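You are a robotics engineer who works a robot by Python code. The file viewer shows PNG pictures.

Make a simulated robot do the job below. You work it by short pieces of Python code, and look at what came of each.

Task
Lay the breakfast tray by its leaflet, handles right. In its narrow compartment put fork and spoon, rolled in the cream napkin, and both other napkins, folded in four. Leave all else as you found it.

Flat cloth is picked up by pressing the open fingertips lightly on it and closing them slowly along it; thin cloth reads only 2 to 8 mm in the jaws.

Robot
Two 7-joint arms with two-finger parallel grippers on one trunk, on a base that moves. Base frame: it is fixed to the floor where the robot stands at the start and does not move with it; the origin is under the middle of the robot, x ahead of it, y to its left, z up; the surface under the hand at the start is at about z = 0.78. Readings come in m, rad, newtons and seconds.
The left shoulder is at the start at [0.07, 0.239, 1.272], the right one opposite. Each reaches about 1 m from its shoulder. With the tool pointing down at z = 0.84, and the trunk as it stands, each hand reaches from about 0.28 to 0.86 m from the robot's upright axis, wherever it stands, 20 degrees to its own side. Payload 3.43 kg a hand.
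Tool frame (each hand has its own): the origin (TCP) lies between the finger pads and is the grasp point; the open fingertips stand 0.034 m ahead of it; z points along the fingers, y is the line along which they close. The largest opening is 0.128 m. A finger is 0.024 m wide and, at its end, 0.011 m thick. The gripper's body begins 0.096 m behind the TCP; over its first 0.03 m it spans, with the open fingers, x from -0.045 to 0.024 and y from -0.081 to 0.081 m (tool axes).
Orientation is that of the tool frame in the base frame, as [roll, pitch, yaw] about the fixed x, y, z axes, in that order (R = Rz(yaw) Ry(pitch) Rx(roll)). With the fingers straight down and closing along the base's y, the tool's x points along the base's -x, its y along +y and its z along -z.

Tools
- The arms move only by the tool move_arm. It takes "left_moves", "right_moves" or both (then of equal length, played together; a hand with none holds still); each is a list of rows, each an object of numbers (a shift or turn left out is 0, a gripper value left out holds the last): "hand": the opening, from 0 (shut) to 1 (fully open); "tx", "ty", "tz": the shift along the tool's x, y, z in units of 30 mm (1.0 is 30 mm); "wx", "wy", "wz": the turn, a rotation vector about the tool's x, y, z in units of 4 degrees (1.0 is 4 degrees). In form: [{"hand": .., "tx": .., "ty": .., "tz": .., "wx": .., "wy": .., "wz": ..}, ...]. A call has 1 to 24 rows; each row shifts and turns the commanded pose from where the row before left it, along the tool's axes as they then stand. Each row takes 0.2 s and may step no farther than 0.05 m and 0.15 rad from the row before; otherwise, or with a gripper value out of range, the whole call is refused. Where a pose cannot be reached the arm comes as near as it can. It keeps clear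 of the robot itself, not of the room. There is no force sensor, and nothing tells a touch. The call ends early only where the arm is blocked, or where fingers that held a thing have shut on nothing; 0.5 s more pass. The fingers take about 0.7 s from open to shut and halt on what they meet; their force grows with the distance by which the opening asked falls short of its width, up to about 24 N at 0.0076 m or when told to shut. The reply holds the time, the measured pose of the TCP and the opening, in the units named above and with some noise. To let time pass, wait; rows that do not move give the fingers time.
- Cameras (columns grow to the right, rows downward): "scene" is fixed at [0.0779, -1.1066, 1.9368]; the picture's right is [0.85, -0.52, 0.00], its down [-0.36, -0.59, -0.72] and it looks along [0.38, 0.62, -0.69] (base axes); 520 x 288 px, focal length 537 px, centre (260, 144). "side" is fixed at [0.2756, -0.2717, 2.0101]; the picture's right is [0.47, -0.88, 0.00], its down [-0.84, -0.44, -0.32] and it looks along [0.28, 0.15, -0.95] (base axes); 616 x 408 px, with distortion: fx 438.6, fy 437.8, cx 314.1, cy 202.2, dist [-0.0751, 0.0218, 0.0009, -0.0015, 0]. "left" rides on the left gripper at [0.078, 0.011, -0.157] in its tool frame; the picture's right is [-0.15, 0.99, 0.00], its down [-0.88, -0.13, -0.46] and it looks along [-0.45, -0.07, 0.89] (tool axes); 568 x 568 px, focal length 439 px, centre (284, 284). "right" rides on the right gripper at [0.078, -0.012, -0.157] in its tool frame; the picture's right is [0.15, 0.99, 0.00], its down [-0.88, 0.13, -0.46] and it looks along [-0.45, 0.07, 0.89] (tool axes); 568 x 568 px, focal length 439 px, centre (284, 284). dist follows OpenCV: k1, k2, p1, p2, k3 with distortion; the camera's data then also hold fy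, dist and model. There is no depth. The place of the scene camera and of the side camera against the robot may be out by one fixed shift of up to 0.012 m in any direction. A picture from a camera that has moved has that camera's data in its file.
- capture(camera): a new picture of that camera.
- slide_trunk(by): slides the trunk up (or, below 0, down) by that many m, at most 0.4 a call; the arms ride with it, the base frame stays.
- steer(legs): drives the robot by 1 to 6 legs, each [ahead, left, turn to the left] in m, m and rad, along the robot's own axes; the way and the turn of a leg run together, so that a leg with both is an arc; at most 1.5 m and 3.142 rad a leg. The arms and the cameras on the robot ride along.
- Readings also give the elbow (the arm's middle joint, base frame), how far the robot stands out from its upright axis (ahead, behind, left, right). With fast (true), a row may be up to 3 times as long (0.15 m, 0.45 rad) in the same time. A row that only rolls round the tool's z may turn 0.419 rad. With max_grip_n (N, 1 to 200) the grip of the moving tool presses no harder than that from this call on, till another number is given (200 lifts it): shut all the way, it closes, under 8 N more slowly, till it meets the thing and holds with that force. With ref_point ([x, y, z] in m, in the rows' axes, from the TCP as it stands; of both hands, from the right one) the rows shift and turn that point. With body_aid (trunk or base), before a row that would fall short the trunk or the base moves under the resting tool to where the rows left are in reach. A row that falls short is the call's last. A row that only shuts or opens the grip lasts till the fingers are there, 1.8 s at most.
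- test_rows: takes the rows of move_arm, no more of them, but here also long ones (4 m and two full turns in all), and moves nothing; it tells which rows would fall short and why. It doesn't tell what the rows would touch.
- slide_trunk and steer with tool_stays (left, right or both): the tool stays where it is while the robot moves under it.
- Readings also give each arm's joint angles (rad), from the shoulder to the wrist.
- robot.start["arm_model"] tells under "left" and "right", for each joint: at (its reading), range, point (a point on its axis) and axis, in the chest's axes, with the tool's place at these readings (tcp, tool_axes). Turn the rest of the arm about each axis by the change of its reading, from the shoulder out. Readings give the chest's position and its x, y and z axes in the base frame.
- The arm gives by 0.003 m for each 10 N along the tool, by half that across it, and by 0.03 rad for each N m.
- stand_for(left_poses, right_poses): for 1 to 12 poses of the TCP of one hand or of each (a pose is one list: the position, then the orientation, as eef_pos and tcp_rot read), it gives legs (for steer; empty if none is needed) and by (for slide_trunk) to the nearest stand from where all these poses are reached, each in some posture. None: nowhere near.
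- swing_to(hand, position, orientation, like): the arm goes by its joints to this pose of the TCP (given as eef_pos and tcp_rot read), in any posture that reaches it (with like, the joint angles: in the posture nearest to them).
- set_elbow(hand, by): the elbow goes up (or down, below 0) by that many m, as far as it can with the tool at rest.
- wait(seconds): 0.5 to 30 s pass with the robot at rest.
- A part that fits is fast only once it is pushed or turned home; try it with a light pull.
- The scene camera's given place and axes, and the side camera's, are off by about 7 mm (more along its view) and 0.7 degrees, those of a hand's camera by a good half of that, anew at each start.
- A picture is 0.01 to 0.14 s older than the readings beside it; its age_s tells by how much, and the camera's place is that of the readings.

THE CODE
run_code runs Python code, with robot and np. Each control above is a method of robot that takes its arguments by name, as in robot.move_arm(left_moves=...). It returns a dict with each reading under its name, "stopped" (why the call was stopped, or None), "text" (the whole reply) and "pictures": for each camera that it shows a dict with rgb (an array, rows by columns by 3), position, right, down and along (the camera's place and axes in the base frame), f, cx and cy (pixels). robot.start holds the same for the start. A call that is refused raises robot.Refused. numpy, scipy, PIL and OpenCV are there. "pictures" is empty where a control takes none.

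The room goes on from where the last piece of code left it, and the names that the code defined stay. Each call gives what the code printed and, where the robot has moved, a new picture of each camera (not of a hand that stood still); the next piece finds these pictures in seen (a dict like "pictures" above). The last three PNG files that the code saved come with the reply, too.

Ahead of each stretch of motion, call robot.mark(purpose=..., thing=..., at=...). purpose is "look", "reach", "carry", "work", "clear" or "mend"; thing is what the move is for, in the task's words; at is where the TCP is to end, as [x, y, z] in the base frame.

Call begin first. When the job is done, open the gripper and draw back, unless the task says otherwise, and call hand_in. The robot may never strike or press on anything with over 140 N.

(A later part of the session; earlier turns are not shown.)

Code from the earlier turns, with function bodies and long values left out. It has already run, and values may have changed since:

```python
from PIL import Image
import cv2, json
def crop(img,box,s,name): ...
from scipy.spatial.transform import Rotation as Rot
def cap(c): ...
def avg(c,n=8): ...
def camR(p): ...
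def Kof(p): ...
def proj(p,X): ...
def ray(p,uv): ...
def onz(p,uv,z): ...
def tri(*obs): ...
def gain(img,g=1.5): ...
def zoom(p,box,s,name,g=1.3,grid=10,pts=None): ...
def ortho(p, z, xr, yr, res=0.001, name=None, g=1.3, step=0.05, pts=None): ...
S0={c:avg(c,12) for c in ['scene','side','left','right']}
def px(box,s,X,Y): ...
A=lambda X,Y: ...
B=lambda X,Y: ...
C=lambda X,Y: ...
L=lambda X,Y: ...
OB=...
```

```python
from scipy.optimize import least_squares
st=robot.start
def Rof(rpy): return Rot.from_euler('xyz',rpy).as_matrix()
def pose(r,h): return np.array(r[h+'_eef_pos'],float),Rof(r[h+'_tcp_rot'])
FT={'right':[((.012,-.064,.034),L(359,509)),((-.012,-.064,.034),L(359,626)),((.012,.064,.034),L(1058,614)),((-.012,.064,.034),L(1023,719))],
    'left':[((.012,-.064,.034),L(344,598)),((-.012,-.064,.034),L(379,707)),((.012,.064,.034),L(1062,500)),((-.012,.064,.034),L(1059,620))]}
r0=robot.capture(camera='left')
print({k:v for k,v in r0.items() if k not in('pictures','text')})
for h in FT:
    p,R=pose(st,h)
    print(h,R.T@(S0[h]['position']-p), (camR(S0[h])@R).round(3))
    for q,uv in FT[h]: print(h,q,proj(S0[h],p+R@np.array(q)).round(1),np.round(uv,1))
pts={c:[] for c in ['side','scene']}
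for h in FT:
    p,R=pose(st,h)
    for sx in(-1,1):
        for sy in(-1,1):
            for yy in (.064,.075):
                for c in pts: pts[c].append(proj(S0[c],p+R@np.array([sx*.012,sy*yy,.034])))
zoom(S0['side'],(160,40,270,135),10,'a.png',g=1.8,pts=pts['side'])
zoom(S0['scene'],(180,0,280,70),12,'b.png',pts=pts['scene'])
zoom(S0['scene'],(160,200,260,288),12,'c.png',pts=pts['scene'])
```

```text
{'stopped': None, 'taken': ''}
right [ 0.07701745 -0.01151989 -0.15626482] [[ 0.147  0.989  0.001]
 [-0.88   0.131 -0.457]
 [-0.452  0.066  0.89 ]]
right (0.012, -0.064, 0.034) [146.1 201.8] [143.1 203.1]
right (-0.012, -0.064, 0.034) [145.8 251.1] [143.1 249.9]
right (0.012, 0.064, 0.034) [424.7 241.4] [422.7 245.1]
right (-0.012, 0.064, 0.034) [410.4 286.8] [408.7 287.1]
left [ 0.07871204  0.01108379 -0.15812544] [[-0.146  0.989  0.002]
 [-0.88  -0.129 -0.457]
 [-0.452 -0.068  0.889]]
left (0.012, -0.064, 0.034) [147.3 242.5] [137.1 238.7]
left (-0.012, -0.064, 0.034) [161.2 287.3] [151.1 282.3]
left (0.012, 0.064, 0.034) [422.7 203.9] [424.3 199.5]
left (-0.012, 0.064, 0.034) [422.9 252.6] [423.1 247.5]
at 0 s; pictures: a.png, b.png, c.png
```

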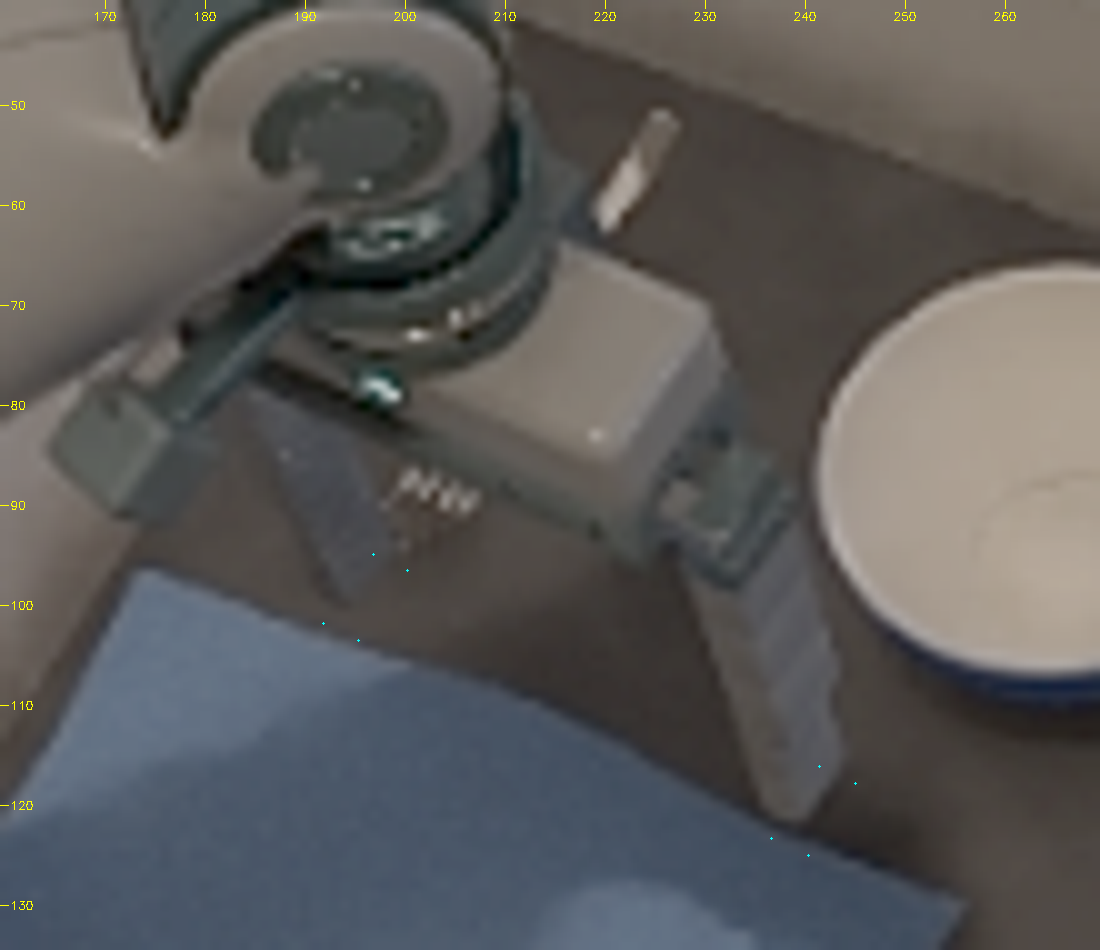

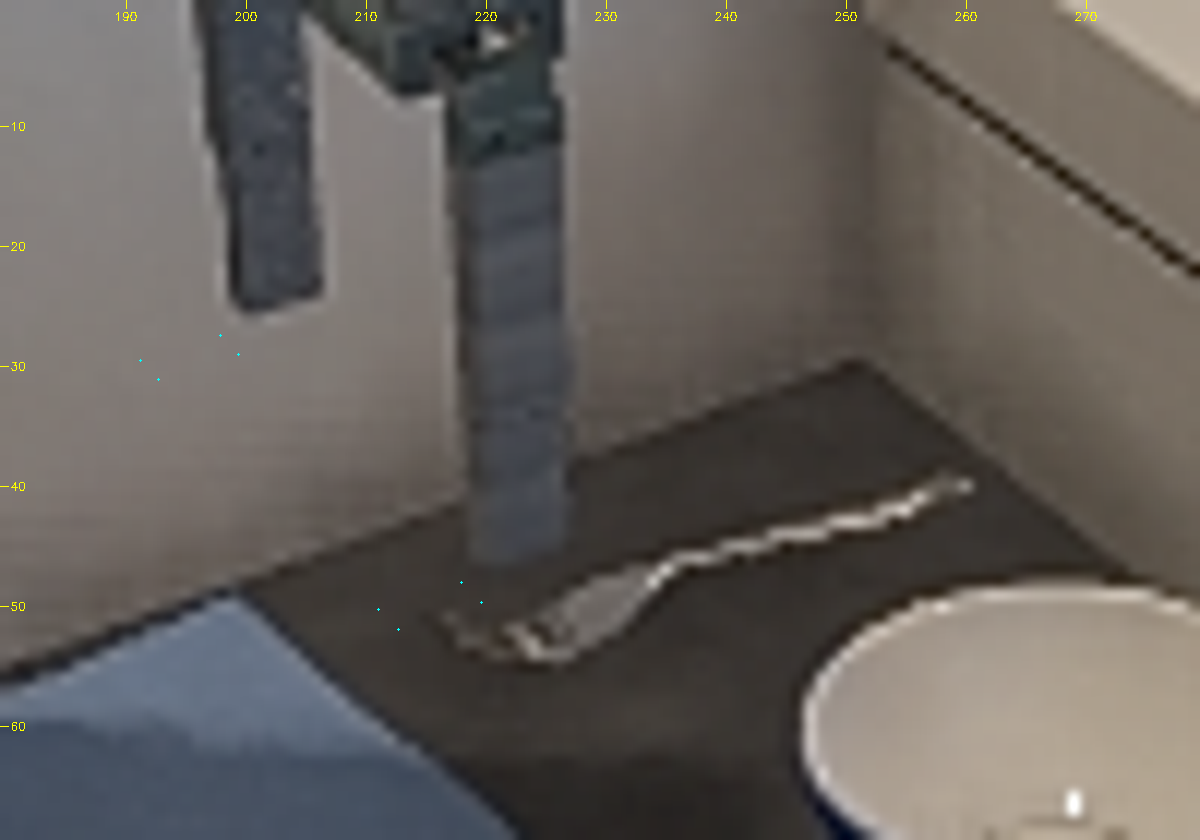

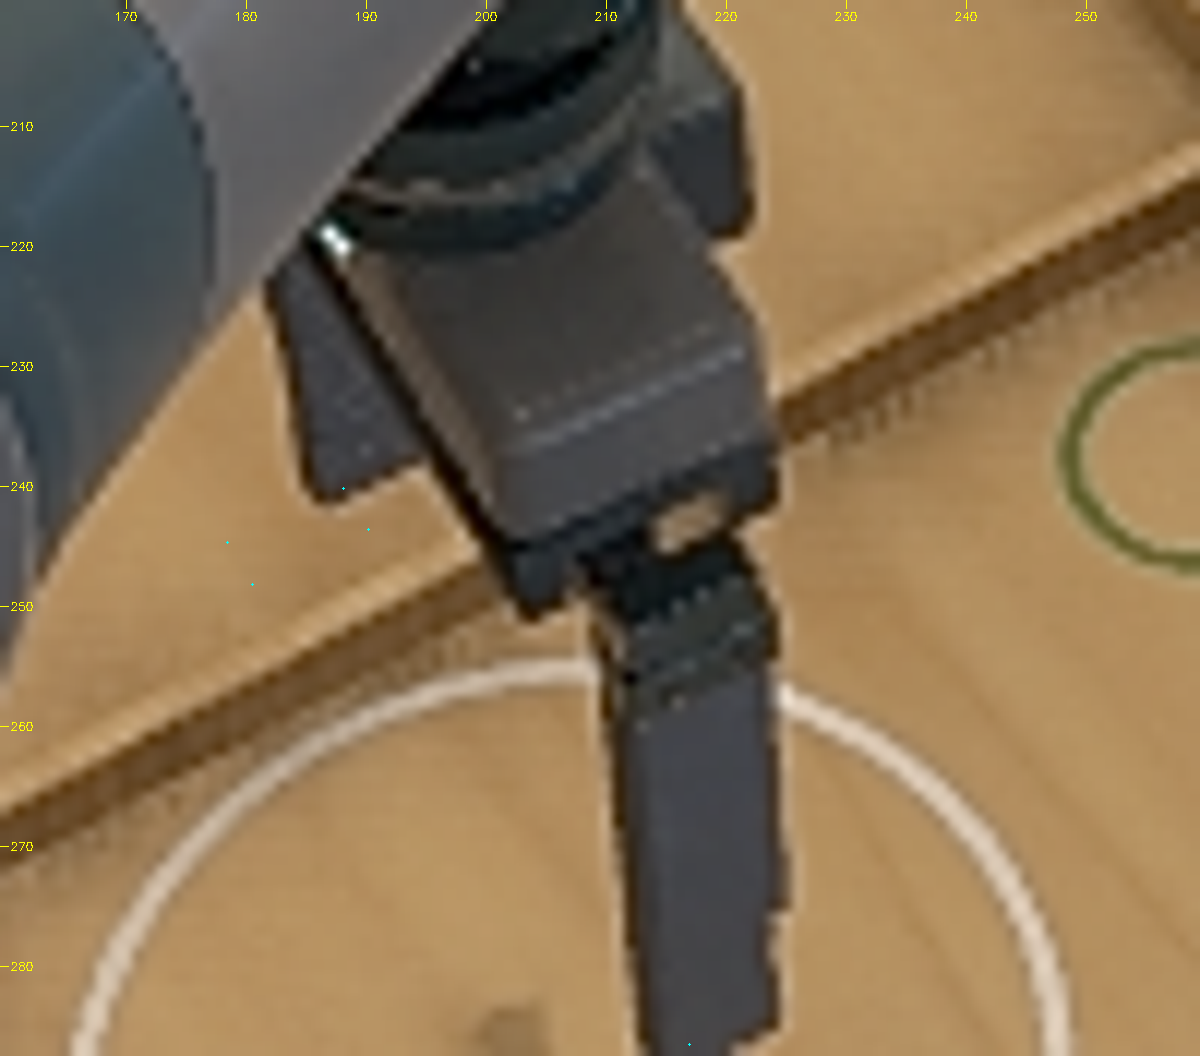

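```python
print([cap('left')['position'] for _ in range(3)])
MOUNT={'left':(np.array([.078,.011,-.157]),np.array([[-.1465,.989,0.0],[-.88,-.130,-.457],[-.452,-.067,.889]])),
       'right':(np.array([.078,-.0115,-.157]),np.array([[.1465,.989,0.0],[-.88,.130,-.457],[-.452,.067,.889]]))}
def mountcam(h):
    t,R=MOUNT[h]; return {'position':t,'right':R[0],'down':R[1],'along':R[2],'f':438.9,'cx':284.,'cy':284.}
def corr(p,d):
    R=camR(p); q=dict(p); q['position']=np.array(p['position'])+R.T@d[:3]
    R2=Rot.from_rotvec(d[3:]).as_matrix()@R; q['right'],q['down'],q['along']=R2; return q
def tw(h,q,r=None):
    p,R=pose(r or st,h); return p+R@np.array(q)
KN=[('side',S0['side'],tw('left',(.012,.064,.034)),px((160,40),10,345,608),1),
('side',S0['side'],tw('left',(-.012,.064,.034)),px((160,40),10,395,540),1),
('side',S0['side'],tw('left',(.012,-.074,.033)),px((160,40),10,800,823),1.2),
('side',S0['side'],tw('left',(-.012,-.074,.033)),px((160,40),10,845,752),1.2),
('scene',S0['scene'],tw('left',(.012,.064,.034)),px((180,0),12,245,315),.7),
('scene',S0['scene'],tw('left',(-.012,.064,.034)),px((180,0),12,324,293),.7),
('scene',S0['scene'],tw('left',(.012,-.074,.033)),px((180,0),12,478,568),1),
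('scene',S0['scene'],tw('left',(-.012,-.074,.033)),px((180,0),12,565,546),1),
('scene',S0['scene'],tw('right',(.012,.064,.034)),px((160,200),12,325,507),.8),
('scene',S0['scene'],tw('right',(-.012,-.074,.033)),px((160,200),12,780,1030),1.2)]
for h in FT:
    for q,uv in FT[h]: KN.append((h,mountcam(h),np.array(q),uv,1.5))
OBS=[(k,c,S0[c],uv,.5 if c in('side','scene') else 1.) for k,o in OB.items() for c,uv in o.items()]
ONT={k:(.002,.0015) for k in['bFL','bFR','bNR','bNL','cFL','cFR','cNR']}; ONT.update({'tFR':(0,.002),'lBL':(.001,.002),'lBR':(.001,.002)})
ONTRAY=['Rg','Ry','Rr']
CAMS=['side','scene','left','right']
ZPRIOR=[(0.78,.01)]
def BA(verbose=True):
    global D,PT,ZT,ZTRAY
    names=sorted({o[0] for o in OBS}); X0=[]
    for k in names:
        ob=[(o[2],o[3]) for o in OBS if o[0]==k]
        X0.append(tri(*ob)[0] if len(ob)>1 else onz(ob[0][0],ob[0][1],.78))
    def f(x):
        d={c:x[6*i:6*i+6] for i,c in enumerate(CAMS)}; zt,zr=x[24:26]; X=dict(zip(names,x[26:].reshape(-1,3))); r=[]
        cache={}
        def cc(c,p):
            if id(p) not in cache: cache[id(p)]=corr(p,d[c])
            return cache[id(p)]
        for k,c,p,uv,s in OBS: r+=list((proj(cc(c,p),X[k])-uv)/s)
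        for c,p,Q,uv,s in KN: r+=list((proj(cc(c,p),Q)-uv)/s)
        for k,(o,s) in ONT.items(): r.append((X[k][2]-zt-o)/s)
        for k in ONTRAY: r.append((X[k][2]-zr)/.0005)
        for z,s in ZPRIOR: r.append((zt-z)/s)
        r.append((zr-zt-.008)/.005)
        for c in CAMS:
            s=(.009,.012) if c in('side','scene') else (.004,.007)
            r+=list(d[c][:3]/s[0])+list(d[c][3:]/s[1])
        return np.array(r)
    x0=np.r_[np.zeros(24),.78,.788,np.ravel(X0)]
    s=least_squares(f,x0,x_scale=.01,loss='soft_l1',f_scale=2); x=s.x
    D={c:x[6*i:6*i+6] for i,c in enumerate(CAMS)}; ZT,ZTRAY=x[24:26]; PT=dict(zip(names,x[26:].reshape(-1,3)))
    cov=np.linalg.inv(s.jac.T@s.jac)
    print('cost',s.cost,'ZT',ZT.round(4),np.sqrt(cov[24,24]).round(4),'tray',ZTRAY.round(4))
    for c in CAMS: print(c,D[c].round(4))
    if verbose:
        for k in names: print(k,PT[k].round(4),[(o[1],(proj(corr(o[2],D[o[1]]),PT[k])-o[3]).round(1).tolist()) for o in OBS if o[0]==k])
        for c,p,Q,uv,s_ in KN: print(c,(proj(corr(p,D[c]),Q)-uv).round(1),end=' ')
BA()
```

```text
[array([0.6068, 0.2395, 1.2001]), array([0.6068, 0.2395, 1.2001]), array([0.6068, 0.2395, 1.2001])]
cost 18.166278273821845 ZT 0.7787 0.0021 tray 0.7864
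side [-0.0005  0.0024 -0.0051  0.0055 -0.0032 -0.0013]
scene [-0.0054  0.0079  0.0021  0.0036  0.0083  0.0084]
left [ 0.0011  0.0017  0.0064 -0.0022 -0.0037  0.003 ]
right [ 0.0007 -0.0014  0.0012  0.007  -0.0007  0.0063]
Rg [ 0.4995 -0.3808  0.7864] [('side', [0.0, 0.1]), ('scene', [0.1, 0.0]), ('right', [0.2, 0.0])]
Rr [ 0.5205 -0.5444  0.7864] [('side', [-0.2, -0.1]), ('scene', [-0.2, 0.5]), ('right', [-0.1, 0.7])]
Ry [ 0.4953 -0.4665  0.7864] [('side', [0.0, 0.1]), ('scene', [0.1, -0.2]), ('right', [-0.0, -0.2])]
bFL [0.7464 0.4908 0.7807] [('side', [0.2, -0.2]), ('scene', [-0.3, 0.1])]
bFR [0.7646 0.1898 0.7803] [('side', [-0.2, -0.4]), ('scene', [-0.0, 0.0]), ('left', [-0.4, -0.2])]
bNL [0.4432 0.4775 0.7804] [('side', [0.1, 0.1]), ('scene', [-0.1, -0.3])]
bNR [0.4612 0.1776 0.7809] [('side', [-0.1, 0.0]), ('scene', [0.1, 0.1])]
bcup [ 0.6433 -0.5071  0.8389] [('side', [-0.0, 0.0]), ('scene', [0.0, -0.0])]
bowl [0.8826 0.2153 0.8465] [('side', [0.0, -0.1]), ('scene', [-0.1, 0.0])]
cFL [0.4208 0.3433 0.7808] [('side', [-0.1, 0.1]), ('scene', [0.2, -0.0])]
cFR [0.44   0.0448 0.7801] [('side', [0.2, 0.1]), ('scene', [-0.2, -0.4])]
cNR [0.1785 0.0316 0.781 ] [('side', [-0.1, -0.0]), ('scene', [0.1, 0.1])]
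egg [0.8635 0.0686 0.8395] [('side', [0.0, 0.3]), ('scene', [0.2, -0.4]), ('left', [0.1, -0.2])]
forkend [0.9811 0.4336 0.7759] [('side', [-0.0, 0.0]), ('scene', [0.1, -0.0])]
lBL [ 0.762  -0.0279  0.7826] [('side', [-0.1, -0.1]), ('scene', [0.1, 0.7]), ('left', [0.3, 0.0])]
lBR [ 0.8168 -0.4458  0.7805] [('side', [0.1, -0.5]), ('scene', [-0.3, 0.4])]
plate [ 0.8537 -0.577   0.7944] [('side', [0.1, -0.1]), ('scene', [-0.1, 0.0])]
rC [ 0.6499 -0.0778  0.7819] [('side', [-0.1, 0.1]), ('scene', [0.2, -0.1])]
rcup [0.4989 0.0664 0.8351] [('side', [-0.0, 0.0]), ('scene', [0.0, -0.0])]
saucer [ 0.6702 -0.2209  0.7986] [('side', [0.1, -0.1]), ('scene', [-0.1, 0.0])]
spoonend [0.2036 0.3521 0.7859] [('side', [-0.1, 0.1]), ('scene', [0.2, -0.0])]
tFR [ 1.0704 -0.6789  0.7773] [('side', [0.1, 0.5]), ('scene', [0.1, -0.5])]
vase [ 0.3921 -0.0282  0.8946] [('side', [0.1, -0.2]), ('scene', [-0.2, 0.1])]
side [0.3 0.4] side [0.2 0.2] side [-0.7 -0. ] side [-0.4 -0.1] scene [-0.2  0.3] scene [-0.1  0.1] scene [ 0.2 -0.3] scene [-0.1 -0.7] scene [-0.   0.3] scene [ 0.5 -1.4] right [ 0.5 -1.1] right [0.3 1.3] right [-0.2 -2. ] right [-0.8  1.1] left [ 0.  -1.1] left [0.8 2.1] left [-0.9 -1.5] left [0.3 1.4]
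at 0 s; pictures: none, as the robot has not moved
```

```python
def cc(c,p=None): return corr(p if p is not None else seen[c],D[c])
K0={c:corr(S0[c],D[c]) for c in S0}
ortho(K0['right'],ZTRAY,(0.15,0.62),(-0.75,-0.25),0.0005,'a.png')
ortho(K0['side'],0.781,(0.1,1.05),(-0.8,0.65),0.001,'c.png')
zoom(K0['scene'],(140,30,470,280),4.5,'b.png',grid=10)
```

```text
at 0 s; pictures: a.png, c.png, b.png
```

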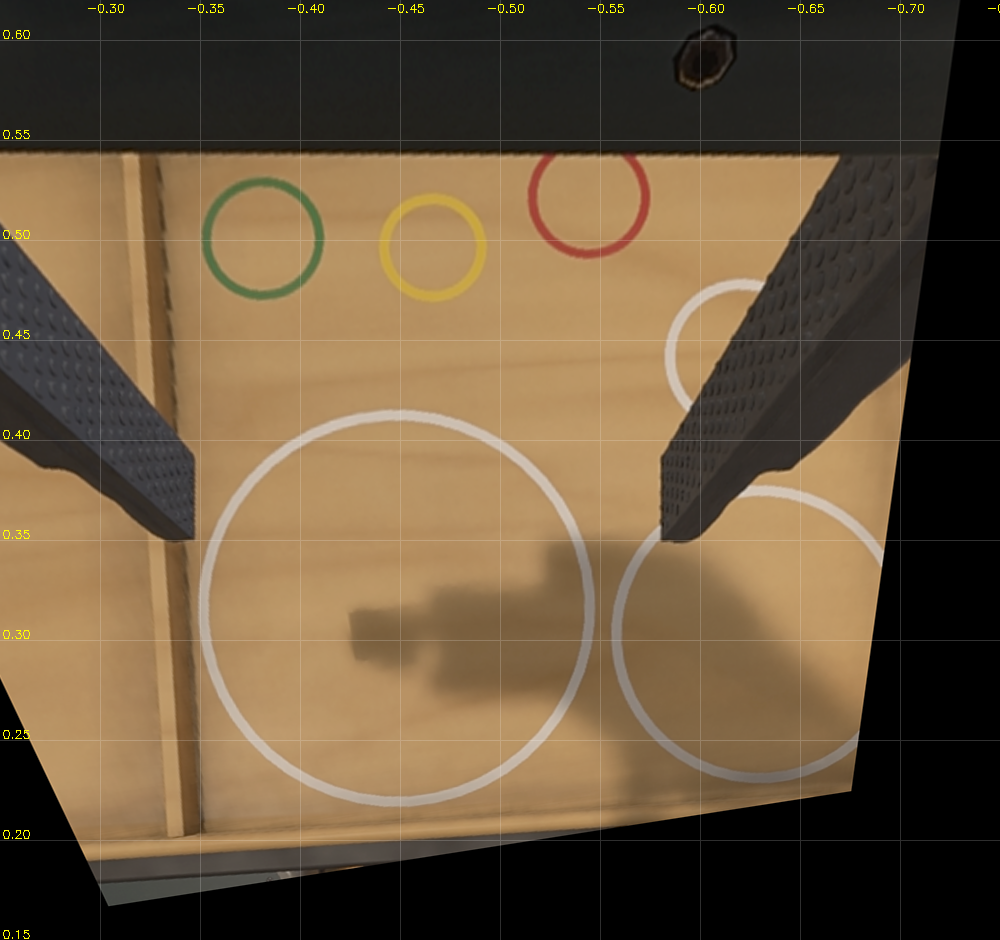

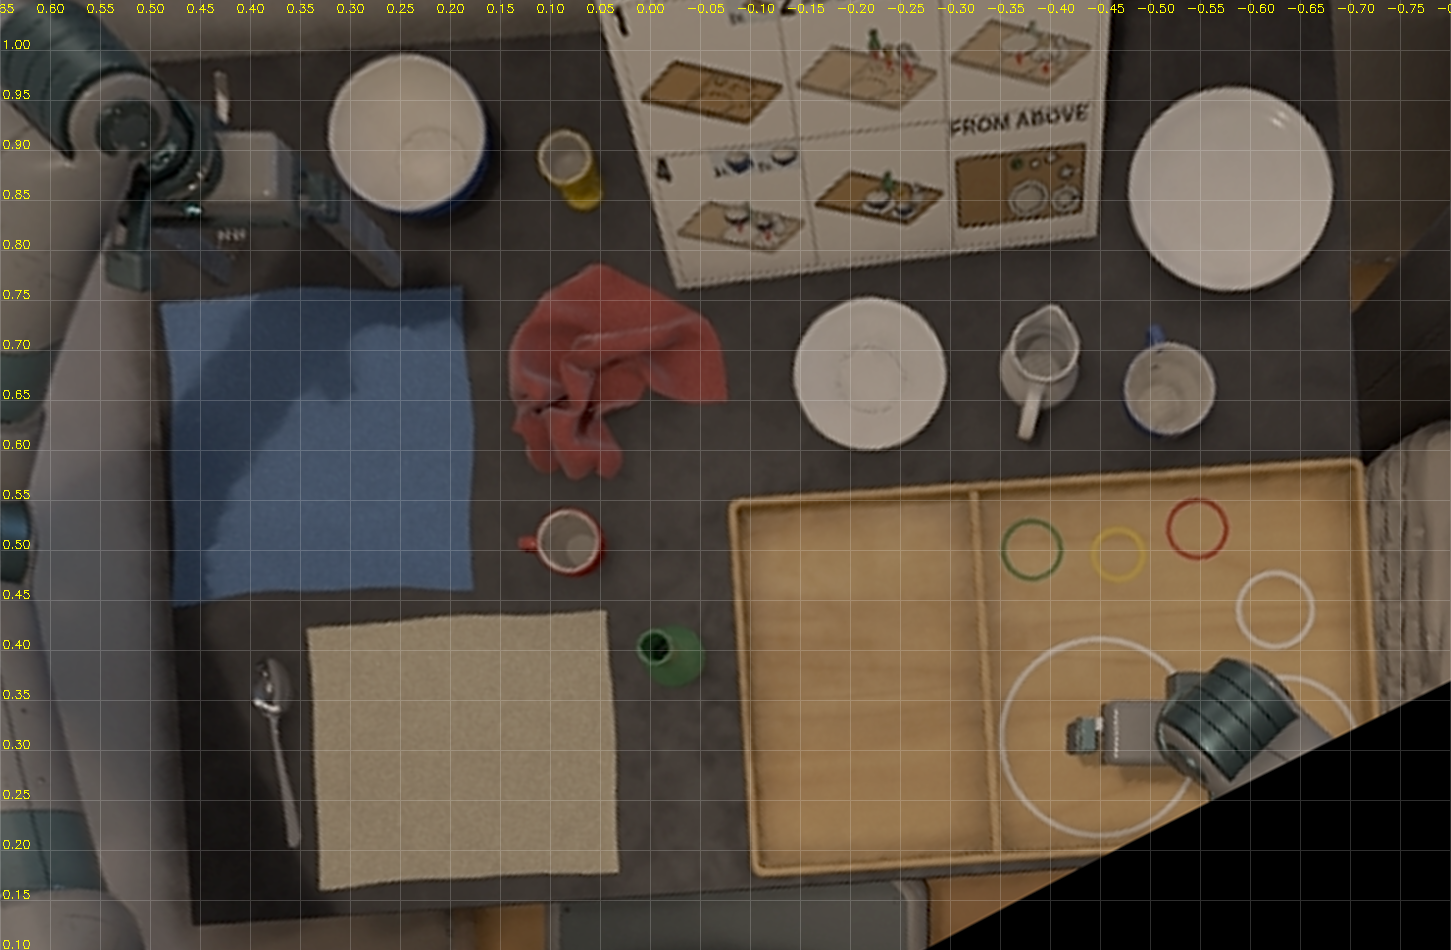

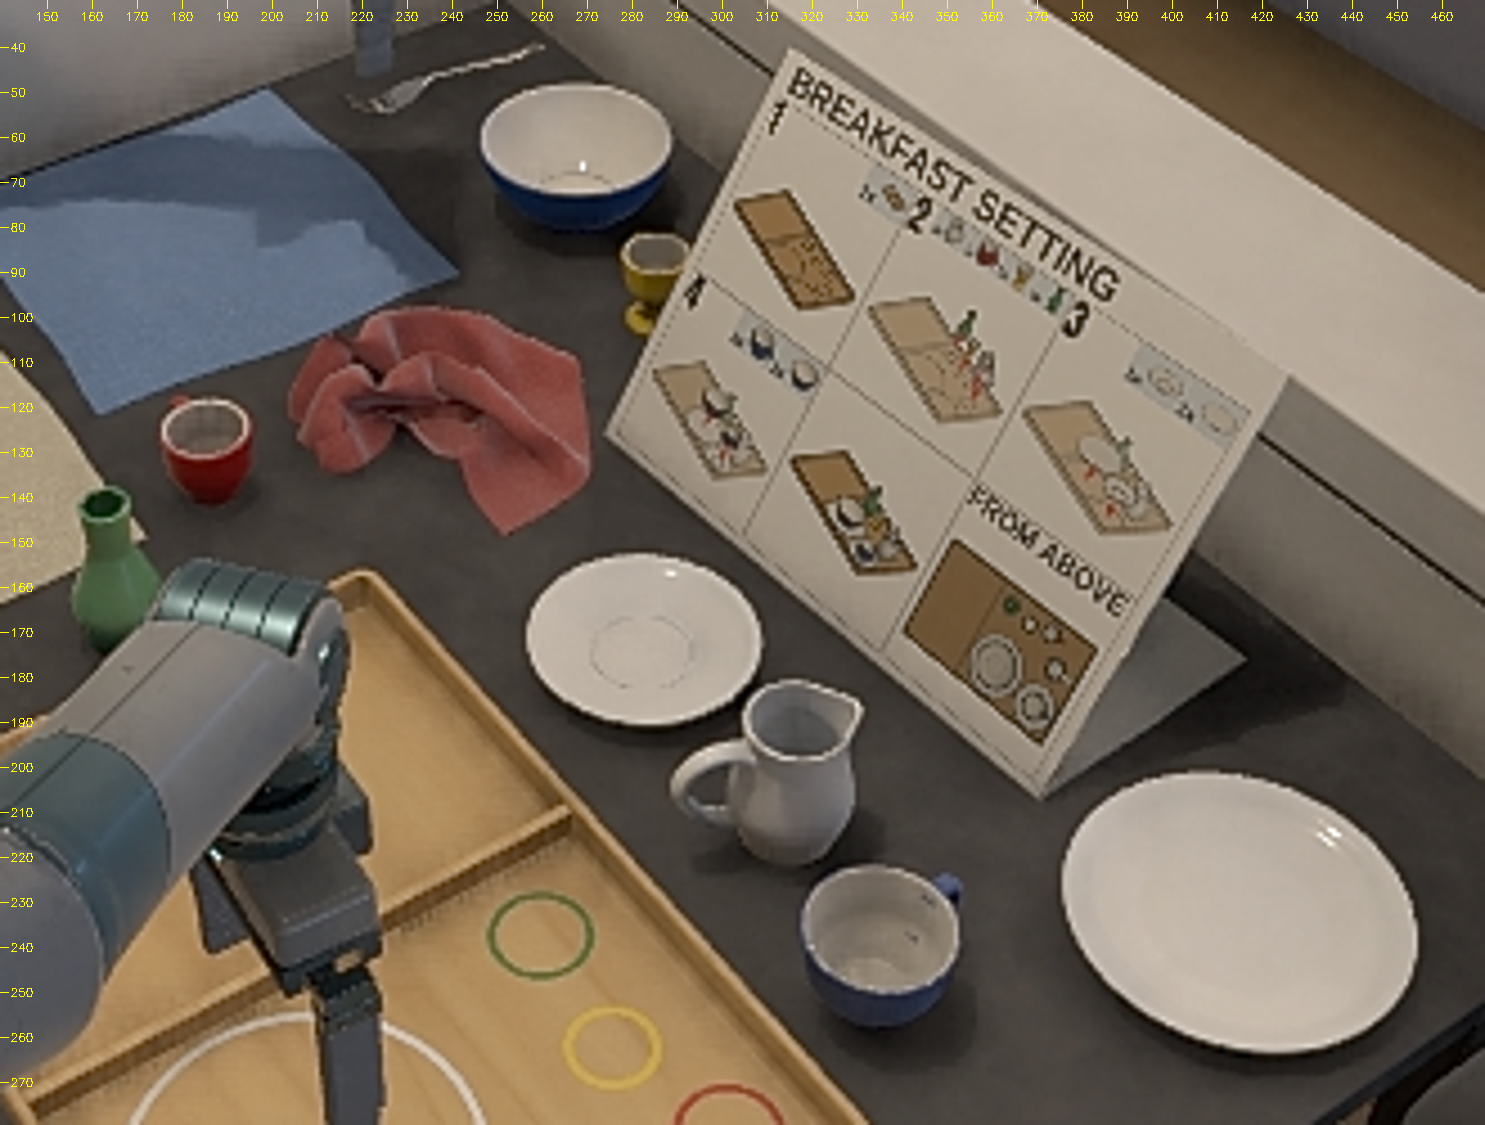

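```python
AM=st['arm_model']
def rotax(a,t):
    x,y,z=a; K=np.array([[0,-z,y],[z,0,-x],[-y,x,0]]); return np.eye(3)+np.sin(t)*K+(1-np.cos(t))*K@K
ARM={h:dict(at=np.array(AM[h]['at']),rng=np.array(AM[h]['range']),pt=np.array(AM[h]['point']),ax=np.array(AM[h]['axis'])/np.linalg.norm(AM[h]['axis'],axis=1,keepdims=True),tcp=np.array(AM[h]['tcp']),R=np.array(AM[h]['tool_axes']).T) for h in AM}
CH=np.array(st['chest position']); CR=np.array(st['chest axes']).T
def fk(h,q,ch=None):
    a=ARM[h]; R=CR.copy(); t=(CH if ch is None else ch).copy(); P=[];Ax=[]
    for i in range(7):
        p=R@a['pt'][i]+t; ax=R@a['ax'][i]; P.append(p);Ax.append(ax)
        Q=rotax(ax,q[i]-a['at'][i]); R=Q@R; t=Q@(t-p)+p
    return R@a['tcp']+t,R@a['R'],np.array(P),np.array(Ax)
def ik(h,p,R,q0,ch=None,it=60,mid=0.0):
    q=np.array(q0,float); rng=ARM[h]['rng']
    for k in range(it):
        x,Rx,P,Ax=fk(h,q,ch); e=np.r_[p-x,.3*Rot.from_matrix(R@Rx.T).as_rotvec()]
        if np.linalg.norm(e)<2e-4: break
        J=np.r_[np.cross(Ax,x-P).T,.3*Ax.T]
        W=np.ones(7)
        for _ in range(3):
            Jw=J*W; dq=W*(Jw.T@np.linalg.solve(Jw@Jw.T+1e-4*np.eye(6),e))
            bad=((q<=rng[:,0]+.021)&(dq<0))|((q>=rng[:,1]-.021)&(dq>0))
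            if not bad.any(): break
            W[bad]=0
        m=np.abs(dq).max()
        if m>.3: dq*=.3/m
        q=np.clip(q+dq,rng[:,0]+.02,rng[:,1]-.02)
    return q,np.linalg.norm(e)
for h in ARM:
    x,R,P,Ax=fk(h,st[h+'_joint angles']); print(h,x.round(4),Rot.from_matrix(R).as_euler('xyz').round(3),P.round(3))
def TR(yaw=0,tilt=0,az=0):
    # fingers down, yaw about base z (0: closing along y, camera toward the robot); then leaned by tilt so the fingers point toward azimuth az (degrees)
    R=Rot.from_euler('z',yaw,degrees=True).as_matrix()@np.diag([-1.,1,-1])
    a=np.radians(az); return rotax((np.sin(a),-np.cos(a),0),np.radians(tilt))@R
print(TR(0,30,0)[:,2])
def row(p0,R0,p1,R1,hand=None):
    t=R0.T@(p1-p0)/.03; w=np.degrees(Rot.from_matrix(R0.T@R1).as_rotvec())/4
    d=dict(tx=t[0],ty=t[1],tz=t[2],wx=w[0],wy=w[1],wz=w[2]); d={k:round(float(v),5) for k,v in d.items()}
    if hand is not None: d['hand']=round(float(np.clip(hand,0,1)),4)
    return d
p,R=pose(st,'right')
r=robot.test_rows(right_moves=[row(p,R,np.array([.675,-.385,.95]),TR(-10))]); print(r)
r=robot.test_rows(right_moves=[row(p,R,np.array([.8635,.0686,.85]),TR(20,35,20))]); print(r)
print(robot.stand_for(right_poses=[[.8635,.0686,.85]+list(Rot.from_matrix(TR(20,35,20)).as_euler('xyz'))]))
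```

```text
left [0.6814 0.2295 1.044 ] [-3.142e+00  1.000e-03  3.141e+00] [[0.07  0.163 1.272]
 [0.07  0.239 1.272]
 [0.175 0.301 1.23 ]
 [0.438 0.423 1.147]
 [0.532 0.373 1.182]
 [0.681 0.229 1.28 ]
 [0.681 0.229 1.225]]
right [ 0.3028 -0.4714  0.9779] [ 3.140e+00  1.000e-03 -3.141e+00] [[ 0.07  -0.163  1.272]
 [ 0.07  -0.239  1.272]
 [ 0.057 -0.365  1.298]
 [ 0.057 -0.662  1.347]
 [ 0.15  -0.618  1.301]
 [ 0.302 -0.472  1.214]
 [ 0.303 -0.472  1.159]]
[ 0.5        0.        -0.8660254]
{'stopped': None, 'text': 'every row is in reach', 'every row is in reach': '', 'pictures': {}}
{'stopped': None, 'text': 'every row is in reach', 'every row is in reach': '', 'pictures': {}}
{'stopped': None, 'text': 'legs: [[0.15, 0.075, 0.0]]\nby: 0.0', 'legs': [[0.15, 0.075, 0.0]], 'by': 0.0, 'pictures': {}}
at 0 s; pictures: scene, side
```

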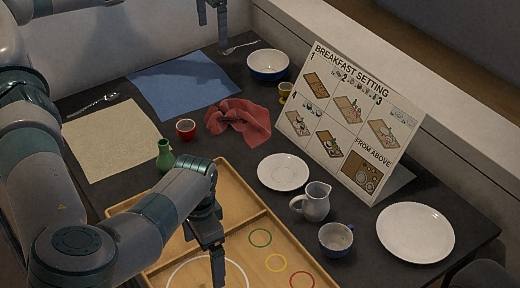

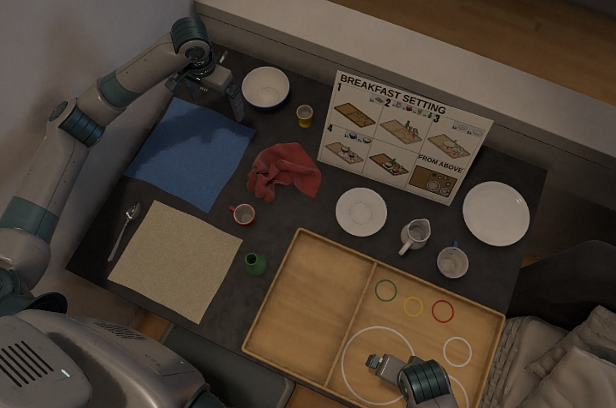

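```python
def circ(c,r,n=48):
    t=np.linspace(0,2*np.pi,n,endpoint=False); return np.array(c)+np.c_[r*np.cos(t),r*np.sin(t),0*t]
def tile(p,X,half,s,pts=None,g=1.3):
    u,v=proj(p,X); box=(int(u-half),int(v-half),int(u-half)+2*half,int(v-half)+2*half)
    a=np.array(Image.fromarray(gain(p['rgb'],g)).crop(box).resize((int(2*half*s),)*2,Image.BICUBIC))
    if pts is not None:
        for q in proj(p,np.reshape(pts,(-1,3))): cv2.circle(a,(int((q[0]-box[0]+.5)*s),int((q[1]-box[1]+.5)*s)),1,(0,255,255),-1)
    cv2.putText(a,str(box[:2]),(3,12),0,.4,(255,255,0),1)
    return a
def sheet(rows,name): Image.fromarray(np.vstack([np.hstack(r) for r in rows])).save(name)
J,rj=tri((K0['side'],B(851,319)),(K0['scene'],px((140,30),4.5,797,721))); print(J,rj)
Jh,rj=tri((K0['side'],B(767,424)),(K0['scene'],px((140,30),4.5,676,783))); print(Jh,rj)
Js,rj=tri((K0['side'],B(884,268)),(K0['scene'],px((140,30),4.5,862,706))); print(Js,rj)
SH={'jug':[(J,.030),((J[0],J[1],.81),.038),((J[0],J[1],.78),.03)],
'rcup':[(PT['rcup'],.032),((*PT['rcup'][:2],.78),.018)],
'vase':[(PT['vase'],.016),((*PT['vase'][:2],.81),.03),((*PT['vase'][:2],.78),.022)],
'egg':[(PT['egg'],.025),((*PT['egg'][:2],.78),.018)],
'bcup':[(PT['bcup'],.044),((*PT['bcup'][:2],.78),.025)]}
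sheet([[tile(K0[c],np.array([*SH[k][0][0][:2],.82]),28,6.5,np.vstack([circ(*x,24) for x in SH[k]])) for k in ['jug','rcup','vase','egg']] for c in['side','scene']],'a.png')
SH.update({'saucer':[(PT['saucer'],.075)],'plate':[(PT['plate'],.1)],'bowl':[(PT['bowl'],.074),((*PT['bowl'][:2],.78),.035)]})
sheet([[tile(K0[c],np.array([*SH[k][0][0][:2],.81]),45,4,np.vstack([circ(*x,32) for x in SH[k]])) for k in ['bcup','saucer','plate','bowl']] for c in['side','scene']],'b.png')
sheet([[tile(K0['left'],np.array([*SH[k][0][0][:2],.81]),95,3.5,np.vstack([circ(*x,32) for x in SH[k]])) for k in ['egg','bowl']]],'c.png')
```

```text
[ 0.6682229  -0.38532282  0.8796528 ] [array([ 0.1, -0.1]), array([-0.1,  0. ])]
[ 0.59557831 -0.36947317  0.85148718] [array([ 0.3, -0.4]), array([-0.5,  0.2])]
[ 0.70973184 -0.39123303  0.87412669] [array([ 0.3, -0.3]), array([-0.4,  0.2])]
at 0 s; pictures: a.png, b.png, c.png
```

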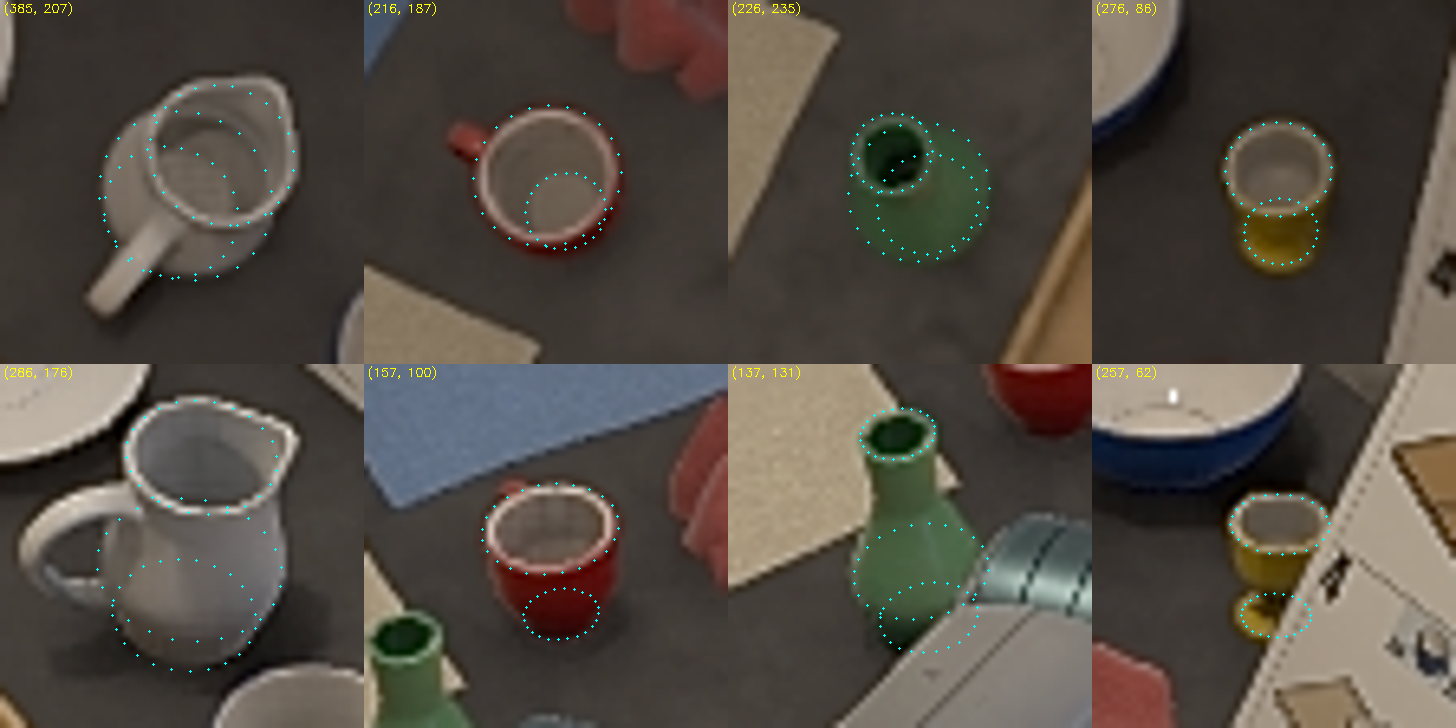

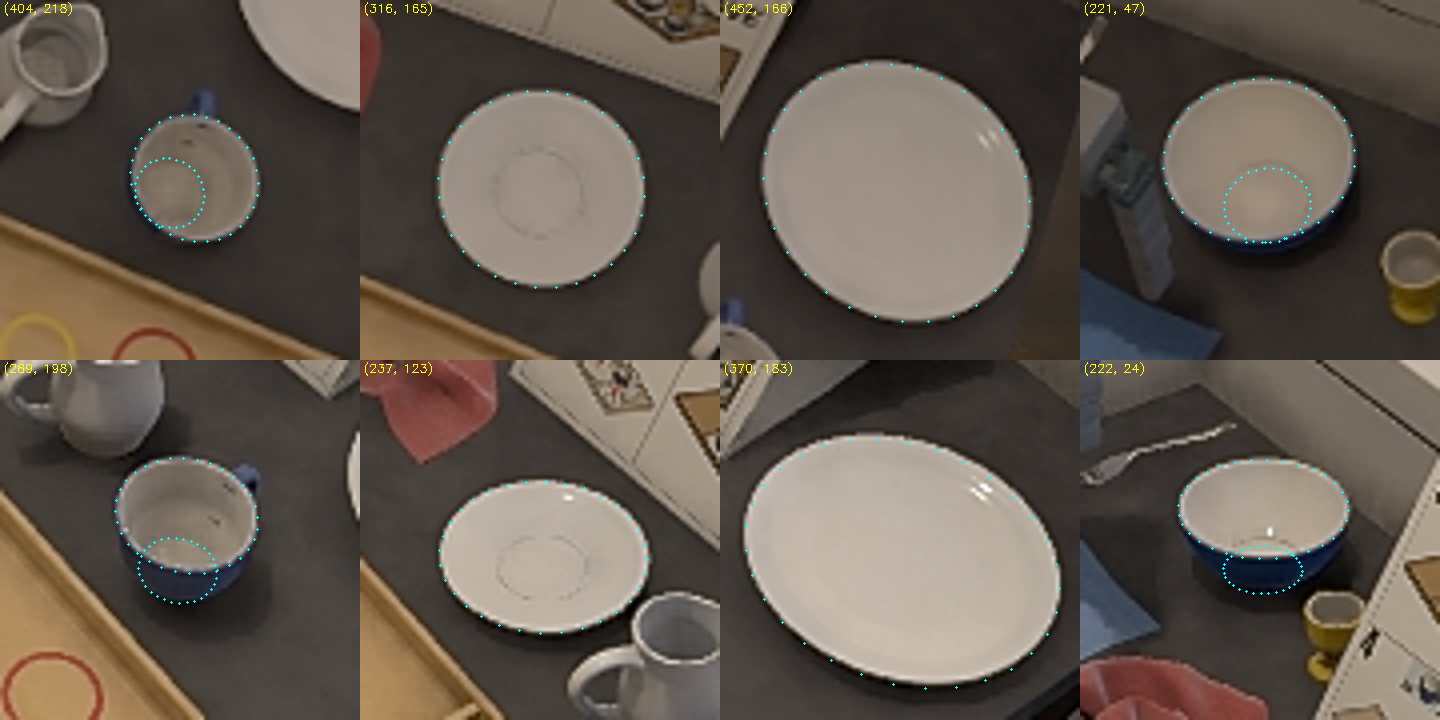

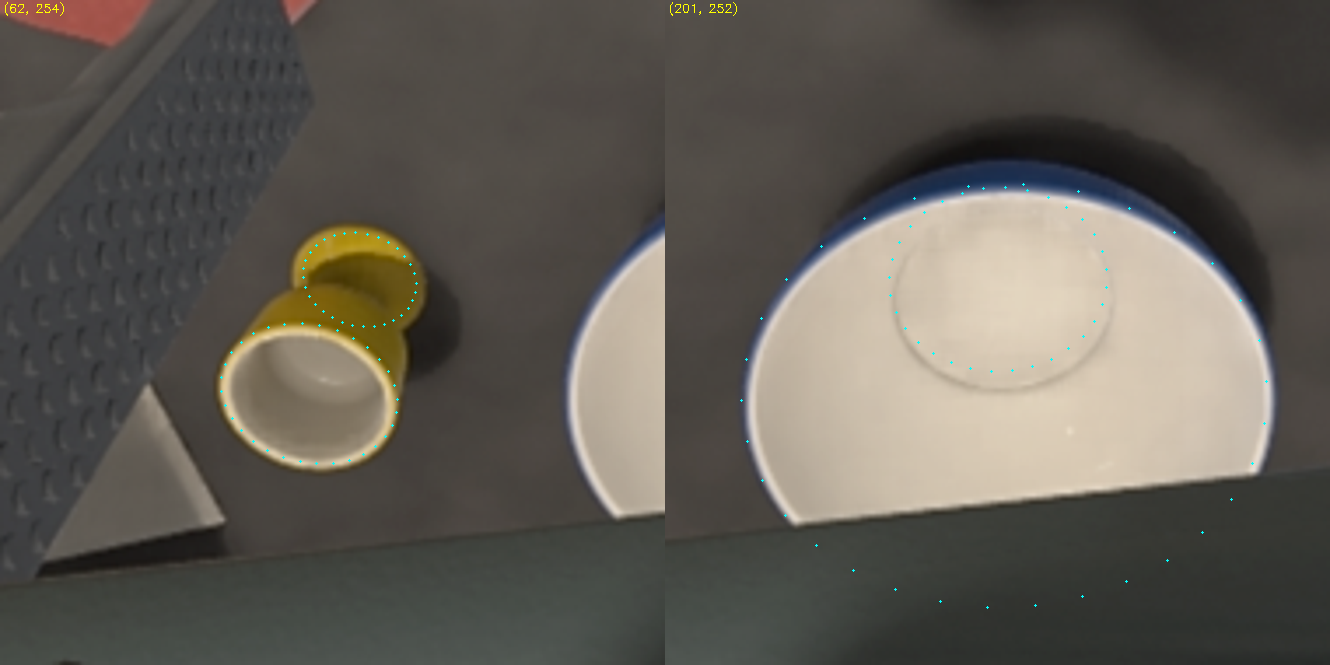

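```python
print('leaflet TL',tri((K0['side'],px((310,60),7,190,70)),(K0['scene'],C(946,123))))
print('leaflet TR',tri((K0['side'],px((310,60),7,1288,425)),(K0['scene'],C(1279,342))))
print('table FL',onz(K0['scene'],px((180,0),12,857,358),.779))
print('wall floor',onz(K0['side'],[A(405,1245),A(352,1340)],0.0))
print('sill',tri((K0['side'],L(487,3)),(K0['scene'],C(765,-8))))
def V(p,yaw,tilt=0,az=0,hand=1.):
    a=np.radians(az); return np.array([*p,yaw,tilt*np.cos(a),tilt*np.sin(a),hand],float)
def VR(v): return TR(v[3],np.hypot(v[4],v[5]),np.degrees(np.arctan2(v[5],v[4])))
def G(w): return w/.128
CMD={h:V(st[h+'_eef_pos'],0) for h in ARM}
LAST=st
def dense(v0,wps):
    # wps: (v, speed m/s on the way to it, blend radius at it)
    vs=[v0]+[w[0] for w in wps]; sp=[w[1] for w in wps]; bl=[0]+[w[2] if len(w)>2 else 0 for w in wps]; bl[-1]=0
    fr=[]
    for i in range(len(vs)-1):
        l=max(np.linalg.norm(vs[i+1][:3]-vs[i][:3]),1e-6); fr.append((min(.5,bl[i]/l),min(.5,bl[i+1]/l)))
    pts=[v0];ss=[sp[0]]
    for i in range(len(vs)-1):
        a,b=vs[i],vs[i+1]
        for t in np.linspace(fr[i][0],1-fr[i][1],25)[1:]: pts.append(a+(b-a)*t); ss.append(sp[i])
        if bl[i+1]>0:
            s=a+(b-a)*(1-fr[i][1]); e=b+(vs[i+2]-b)*fr[i+1][0]
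            for t in np.linspace(0,1,15)[1:]: pts.append((1-t)**2*s+2*t*(1-t)*b+t*t*e); ss.append(sp[i]*(1-t)+sp[i+1]*t)
    T=[0];Rp=VR(pts[0])
    for i in range(1,len(pts)):
        R=VR(pts[i]); ang=np.arccos(np.clip((np.trace(Rp.T@R)-1)/2,-1,1)); Rp=R
        dt=max(np.linalg.norm(pts[i][:3]-pts[i-1][:3])/min(ss[i],.243),ang/min(.735,max(ss[i]*5,.3)),abs(pts[i][6]-pts[i-1][6])/min(1.2,ss[i]*8),1e-7)
        T.append(T[-1]+dt)
    return np.array(pts),np.array(T)
def sample(pts,T,n): return np.array([[np.interp(t,T,pts[:,j]) for j in range(pts.shape[1])] for t in np.linspace(0,T[-1],n+1)])
def torows(vs): return [row(vs[i][:3],VR(vs[i]),vs[i+1][:3],VR(vs[i+1]),vs[i+1][6]) for i in range(len(vs)-1)]
def simq(h,vs,q=None,ch=None):
    q=np.array(LAST[h+'_joint angles']) if q is None else q; ch=np.array(LAST['chest position']) if ch is None else ch
    Q=[];E=[];EL=[]
    for v in vs:
        q,e=ik(h,v[:3],VR(v),q,ch); Q.append(q);E.append(e);EL.append(fk(h,q,ch)[2][3])
    return np.array(Q),np.array(E),np.array(EL)
def plan(**w):
    d={h:dense(CMD[h],x) for h,x in w.items()}; n=max(1,int(np.ceil(max(t[-1] for _,t in d.values())/.2-1e-6)))
    return {h:sample(*d[h],n) for h in d}
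def report(r):
    for h in ARM:
        p,R=pose(r,h); v=CMD[h]
        print(h,p.round(4),'err mm',((p-v[:3])*1e3).round(1),'deg',np.degrees(Rot.from_matrix(R@VR(v).T).as_rotvec()).round(1),'gap',r[h+'_finger_gap'],'q',np.round(r[h+'_joint angles'],2),'elb',r[h+'_elbow'])
    print('t',r['t'],'chest',r['chest position'],'stopped',r['stopped'])
def dry(**w):
    pl=plan(**w)
    for h,vs in pl.items():
        Q,E,EL=simq(h,vs); print(h,'rows',len(vs)-1,'ik err',E.max().round(4),'qend',Q[-1].round(2),'elbow',EL[-1].round(2),'elb y',EL[:,1].min().round(2),EL[:,1].max().round(2),'z',EL[:,2].min().round(2))
    n=len(vs)-1; idx=np.unique(np.linspace(0,n,min(n,24)+1).round().astype(int))
    r=robot.test_rows(**{h+'_moves':torows(vs[idx]) for h,vs in pl.items()}); print(r['text']); return r['text'].startswith('every')
def play(pl,quiet=False,**kw):
    global LAST
    n=len(next(iter(pl.values())))-1; k=int(np.ceil(n/24)); cuts=np.linspace(0,n,k+1).round().astype(int)
    for a,b in zip(cuts[:-1],cuts[1:]):
        r=robot.move_arm(**{h+'_moves':torows(vs[a:b+1]) for h,vs in pl.items()},**kw); LAST=r
        for h,vs in pl.items(): CMD[h]=vs[b].copy()
        if r['stopped']:
            report(r); print(r['text']); raise RuntimeError('stopped')
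    if not quiet: report(r)
    return r
def go(check=True,quiet=False,kw={},**w):
    pl=plan(**w)
    if check:
        n=len(next(iter(pl.values())))-1; idx=np.unique(np.linspace(0,n,min(n,24)+1).round().astype(int))
        t=robot.test_rows(**{h+'_moves':torows(vs[idx]) for h,vs in pl.items()})['text']
        if not t.startswith('every'): print(t); raise RuntimeError('not in reach')
    return play(pl,quiet,**kw)
def grip(h,val,**kw):
    global LAST
    r=robot.move_arm(**{h+'_moves':[{'hand':float(val)}]},**kw); LAST=r; CMD[h][6]=val; print('gap',r[h+'_finger_gap'],r['stopped']); return r
def mod(h,dp=(0,0,0),hand=None,dyaw=0):
    v=CMD[h].copy(); v[:3]+=dp; v[3]+=dyaw
    if hand is not None: v[6]=hand
    return v
dry(right=[(V((.62,-.39,.99),-191,hand=.8),.24)])
dry(right=[(V((.62,-.39,.99),-191,hand=.8),.24),(V((.668,-.385,.89),-191,hand=.8),.24),(V((.441,-.623,.9),-86.5),.24)])
dry(right=[(V((.668,-.385,.89),-11,hand=.8),.24),(V((.441,-.623,.9),93.5),.24)])
```

```text
leaflet TL (array([ 0.91288952, -0.00565903,  1.04104775]), [array([-0. ,  0.1]), array([ 0.1, -0. ])])
leaflet TR (array([ 0.9661101 , -0.42511758,  1.04063459]), [array([-0.4,  0.5]), array([ 0.5, -0.4])])
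table FL [0.98746937 0.51479562 0.779     ]
wall floor [[ 0.05808382  0.50328907  0.        ]
 [-0.04506782  0.49770873  0.        ]]
sill (array([1.04335201, 0.57698419, 0.87796472]), [array([-0.4,  0.6]), array([ 0.5, -0.3])])
right rows 23 ik err 0.0 qend [ 0.93  0.79 -0.66  1.65 -2.02  1.99  0.75] elbow [ 0.34 -0.53  1.1 ] elb y -0.67 -0.53 z 1.1
every row is in reach
right rows 38 ik err 0.0 qend [ 0.47  1.48 -0.75  1.73 -1.7   1.3  -1.41] elbow [ 0.12 -0.66  1.23] elb y -0.67 -0.5 z 1.07
every row is in reach
right rows 21 ik err 0.2279 qend [ 1.59  1.33 -2.55  2.02 -2.84  0.8  -2.98] elbow [ 0.19 -0.65  1.25] elb y -0.67 -0.51 z 1.08
right hand would fall short: row 13, 14, 15, 16, 17, 18, 19, 20, 21 (row 13: joint 7 at its end (1 is at the shoulder); short by 0.015 m and 0.087 rad; another posture of the arm reaches the last pose; with body_aid the robot looks for a place from which the rows are in reach)
at 0 s; pictures: scene, side
```

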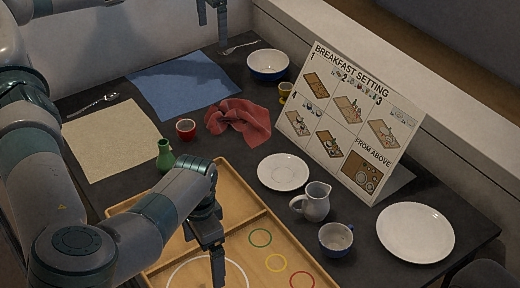

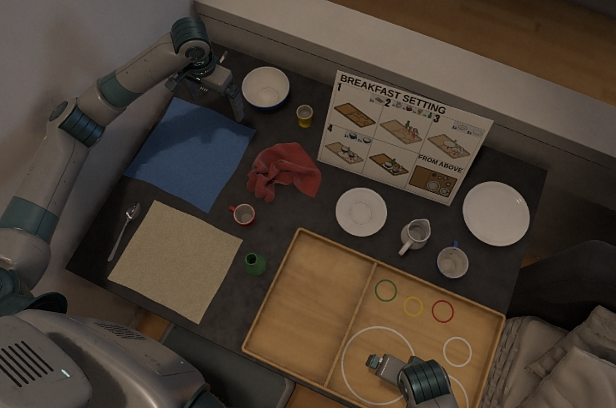

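```python
print(dry(right=[(V((.668,-.385,.89),-11,hand=.8),.24),(V((.441,-.623,.9),-266.5),.24)]))
robot.mark(purpose='reach',thing='jug',at=[.668,-.385,.885])
r=go(right=[(V((.635,-.385,.965),-11,22,-5,hand=.78),.22)])
```

```text
right rows 39 ik err 0.0002 qend [ 0.1   0.9   0.28  1.73 -2.23  1.99  1.46] elbow [ 0.13 -0.58  1.02] elb y -0.67 -0.51 z 1.02
every row is in reach
True
left [0.6852 0.2287 1.042 ] err mm [0.  0.  0.2] deg [0.1 0.1 0. ] gap 0.1281 q [ 1.19  0.5  -0.87  1.49  1.15 -2.02  0.77] elb [0.438, 0.423, 1.148]
right [ 0.634  -0.3841  0.9656] err mm [-1.   0.9  0.6] deg [0.1 0.1 0.3] gap 0.1 q [ 0.81  0.95 -0.74  1.92 -2.2   1.58 -2.25] elb [0.28, -0.574, 1.104]
t 3.0 chest [0.0054, -0.0009, 1.2716] stopped None
at 3 s; pictures: scene, right, side
```

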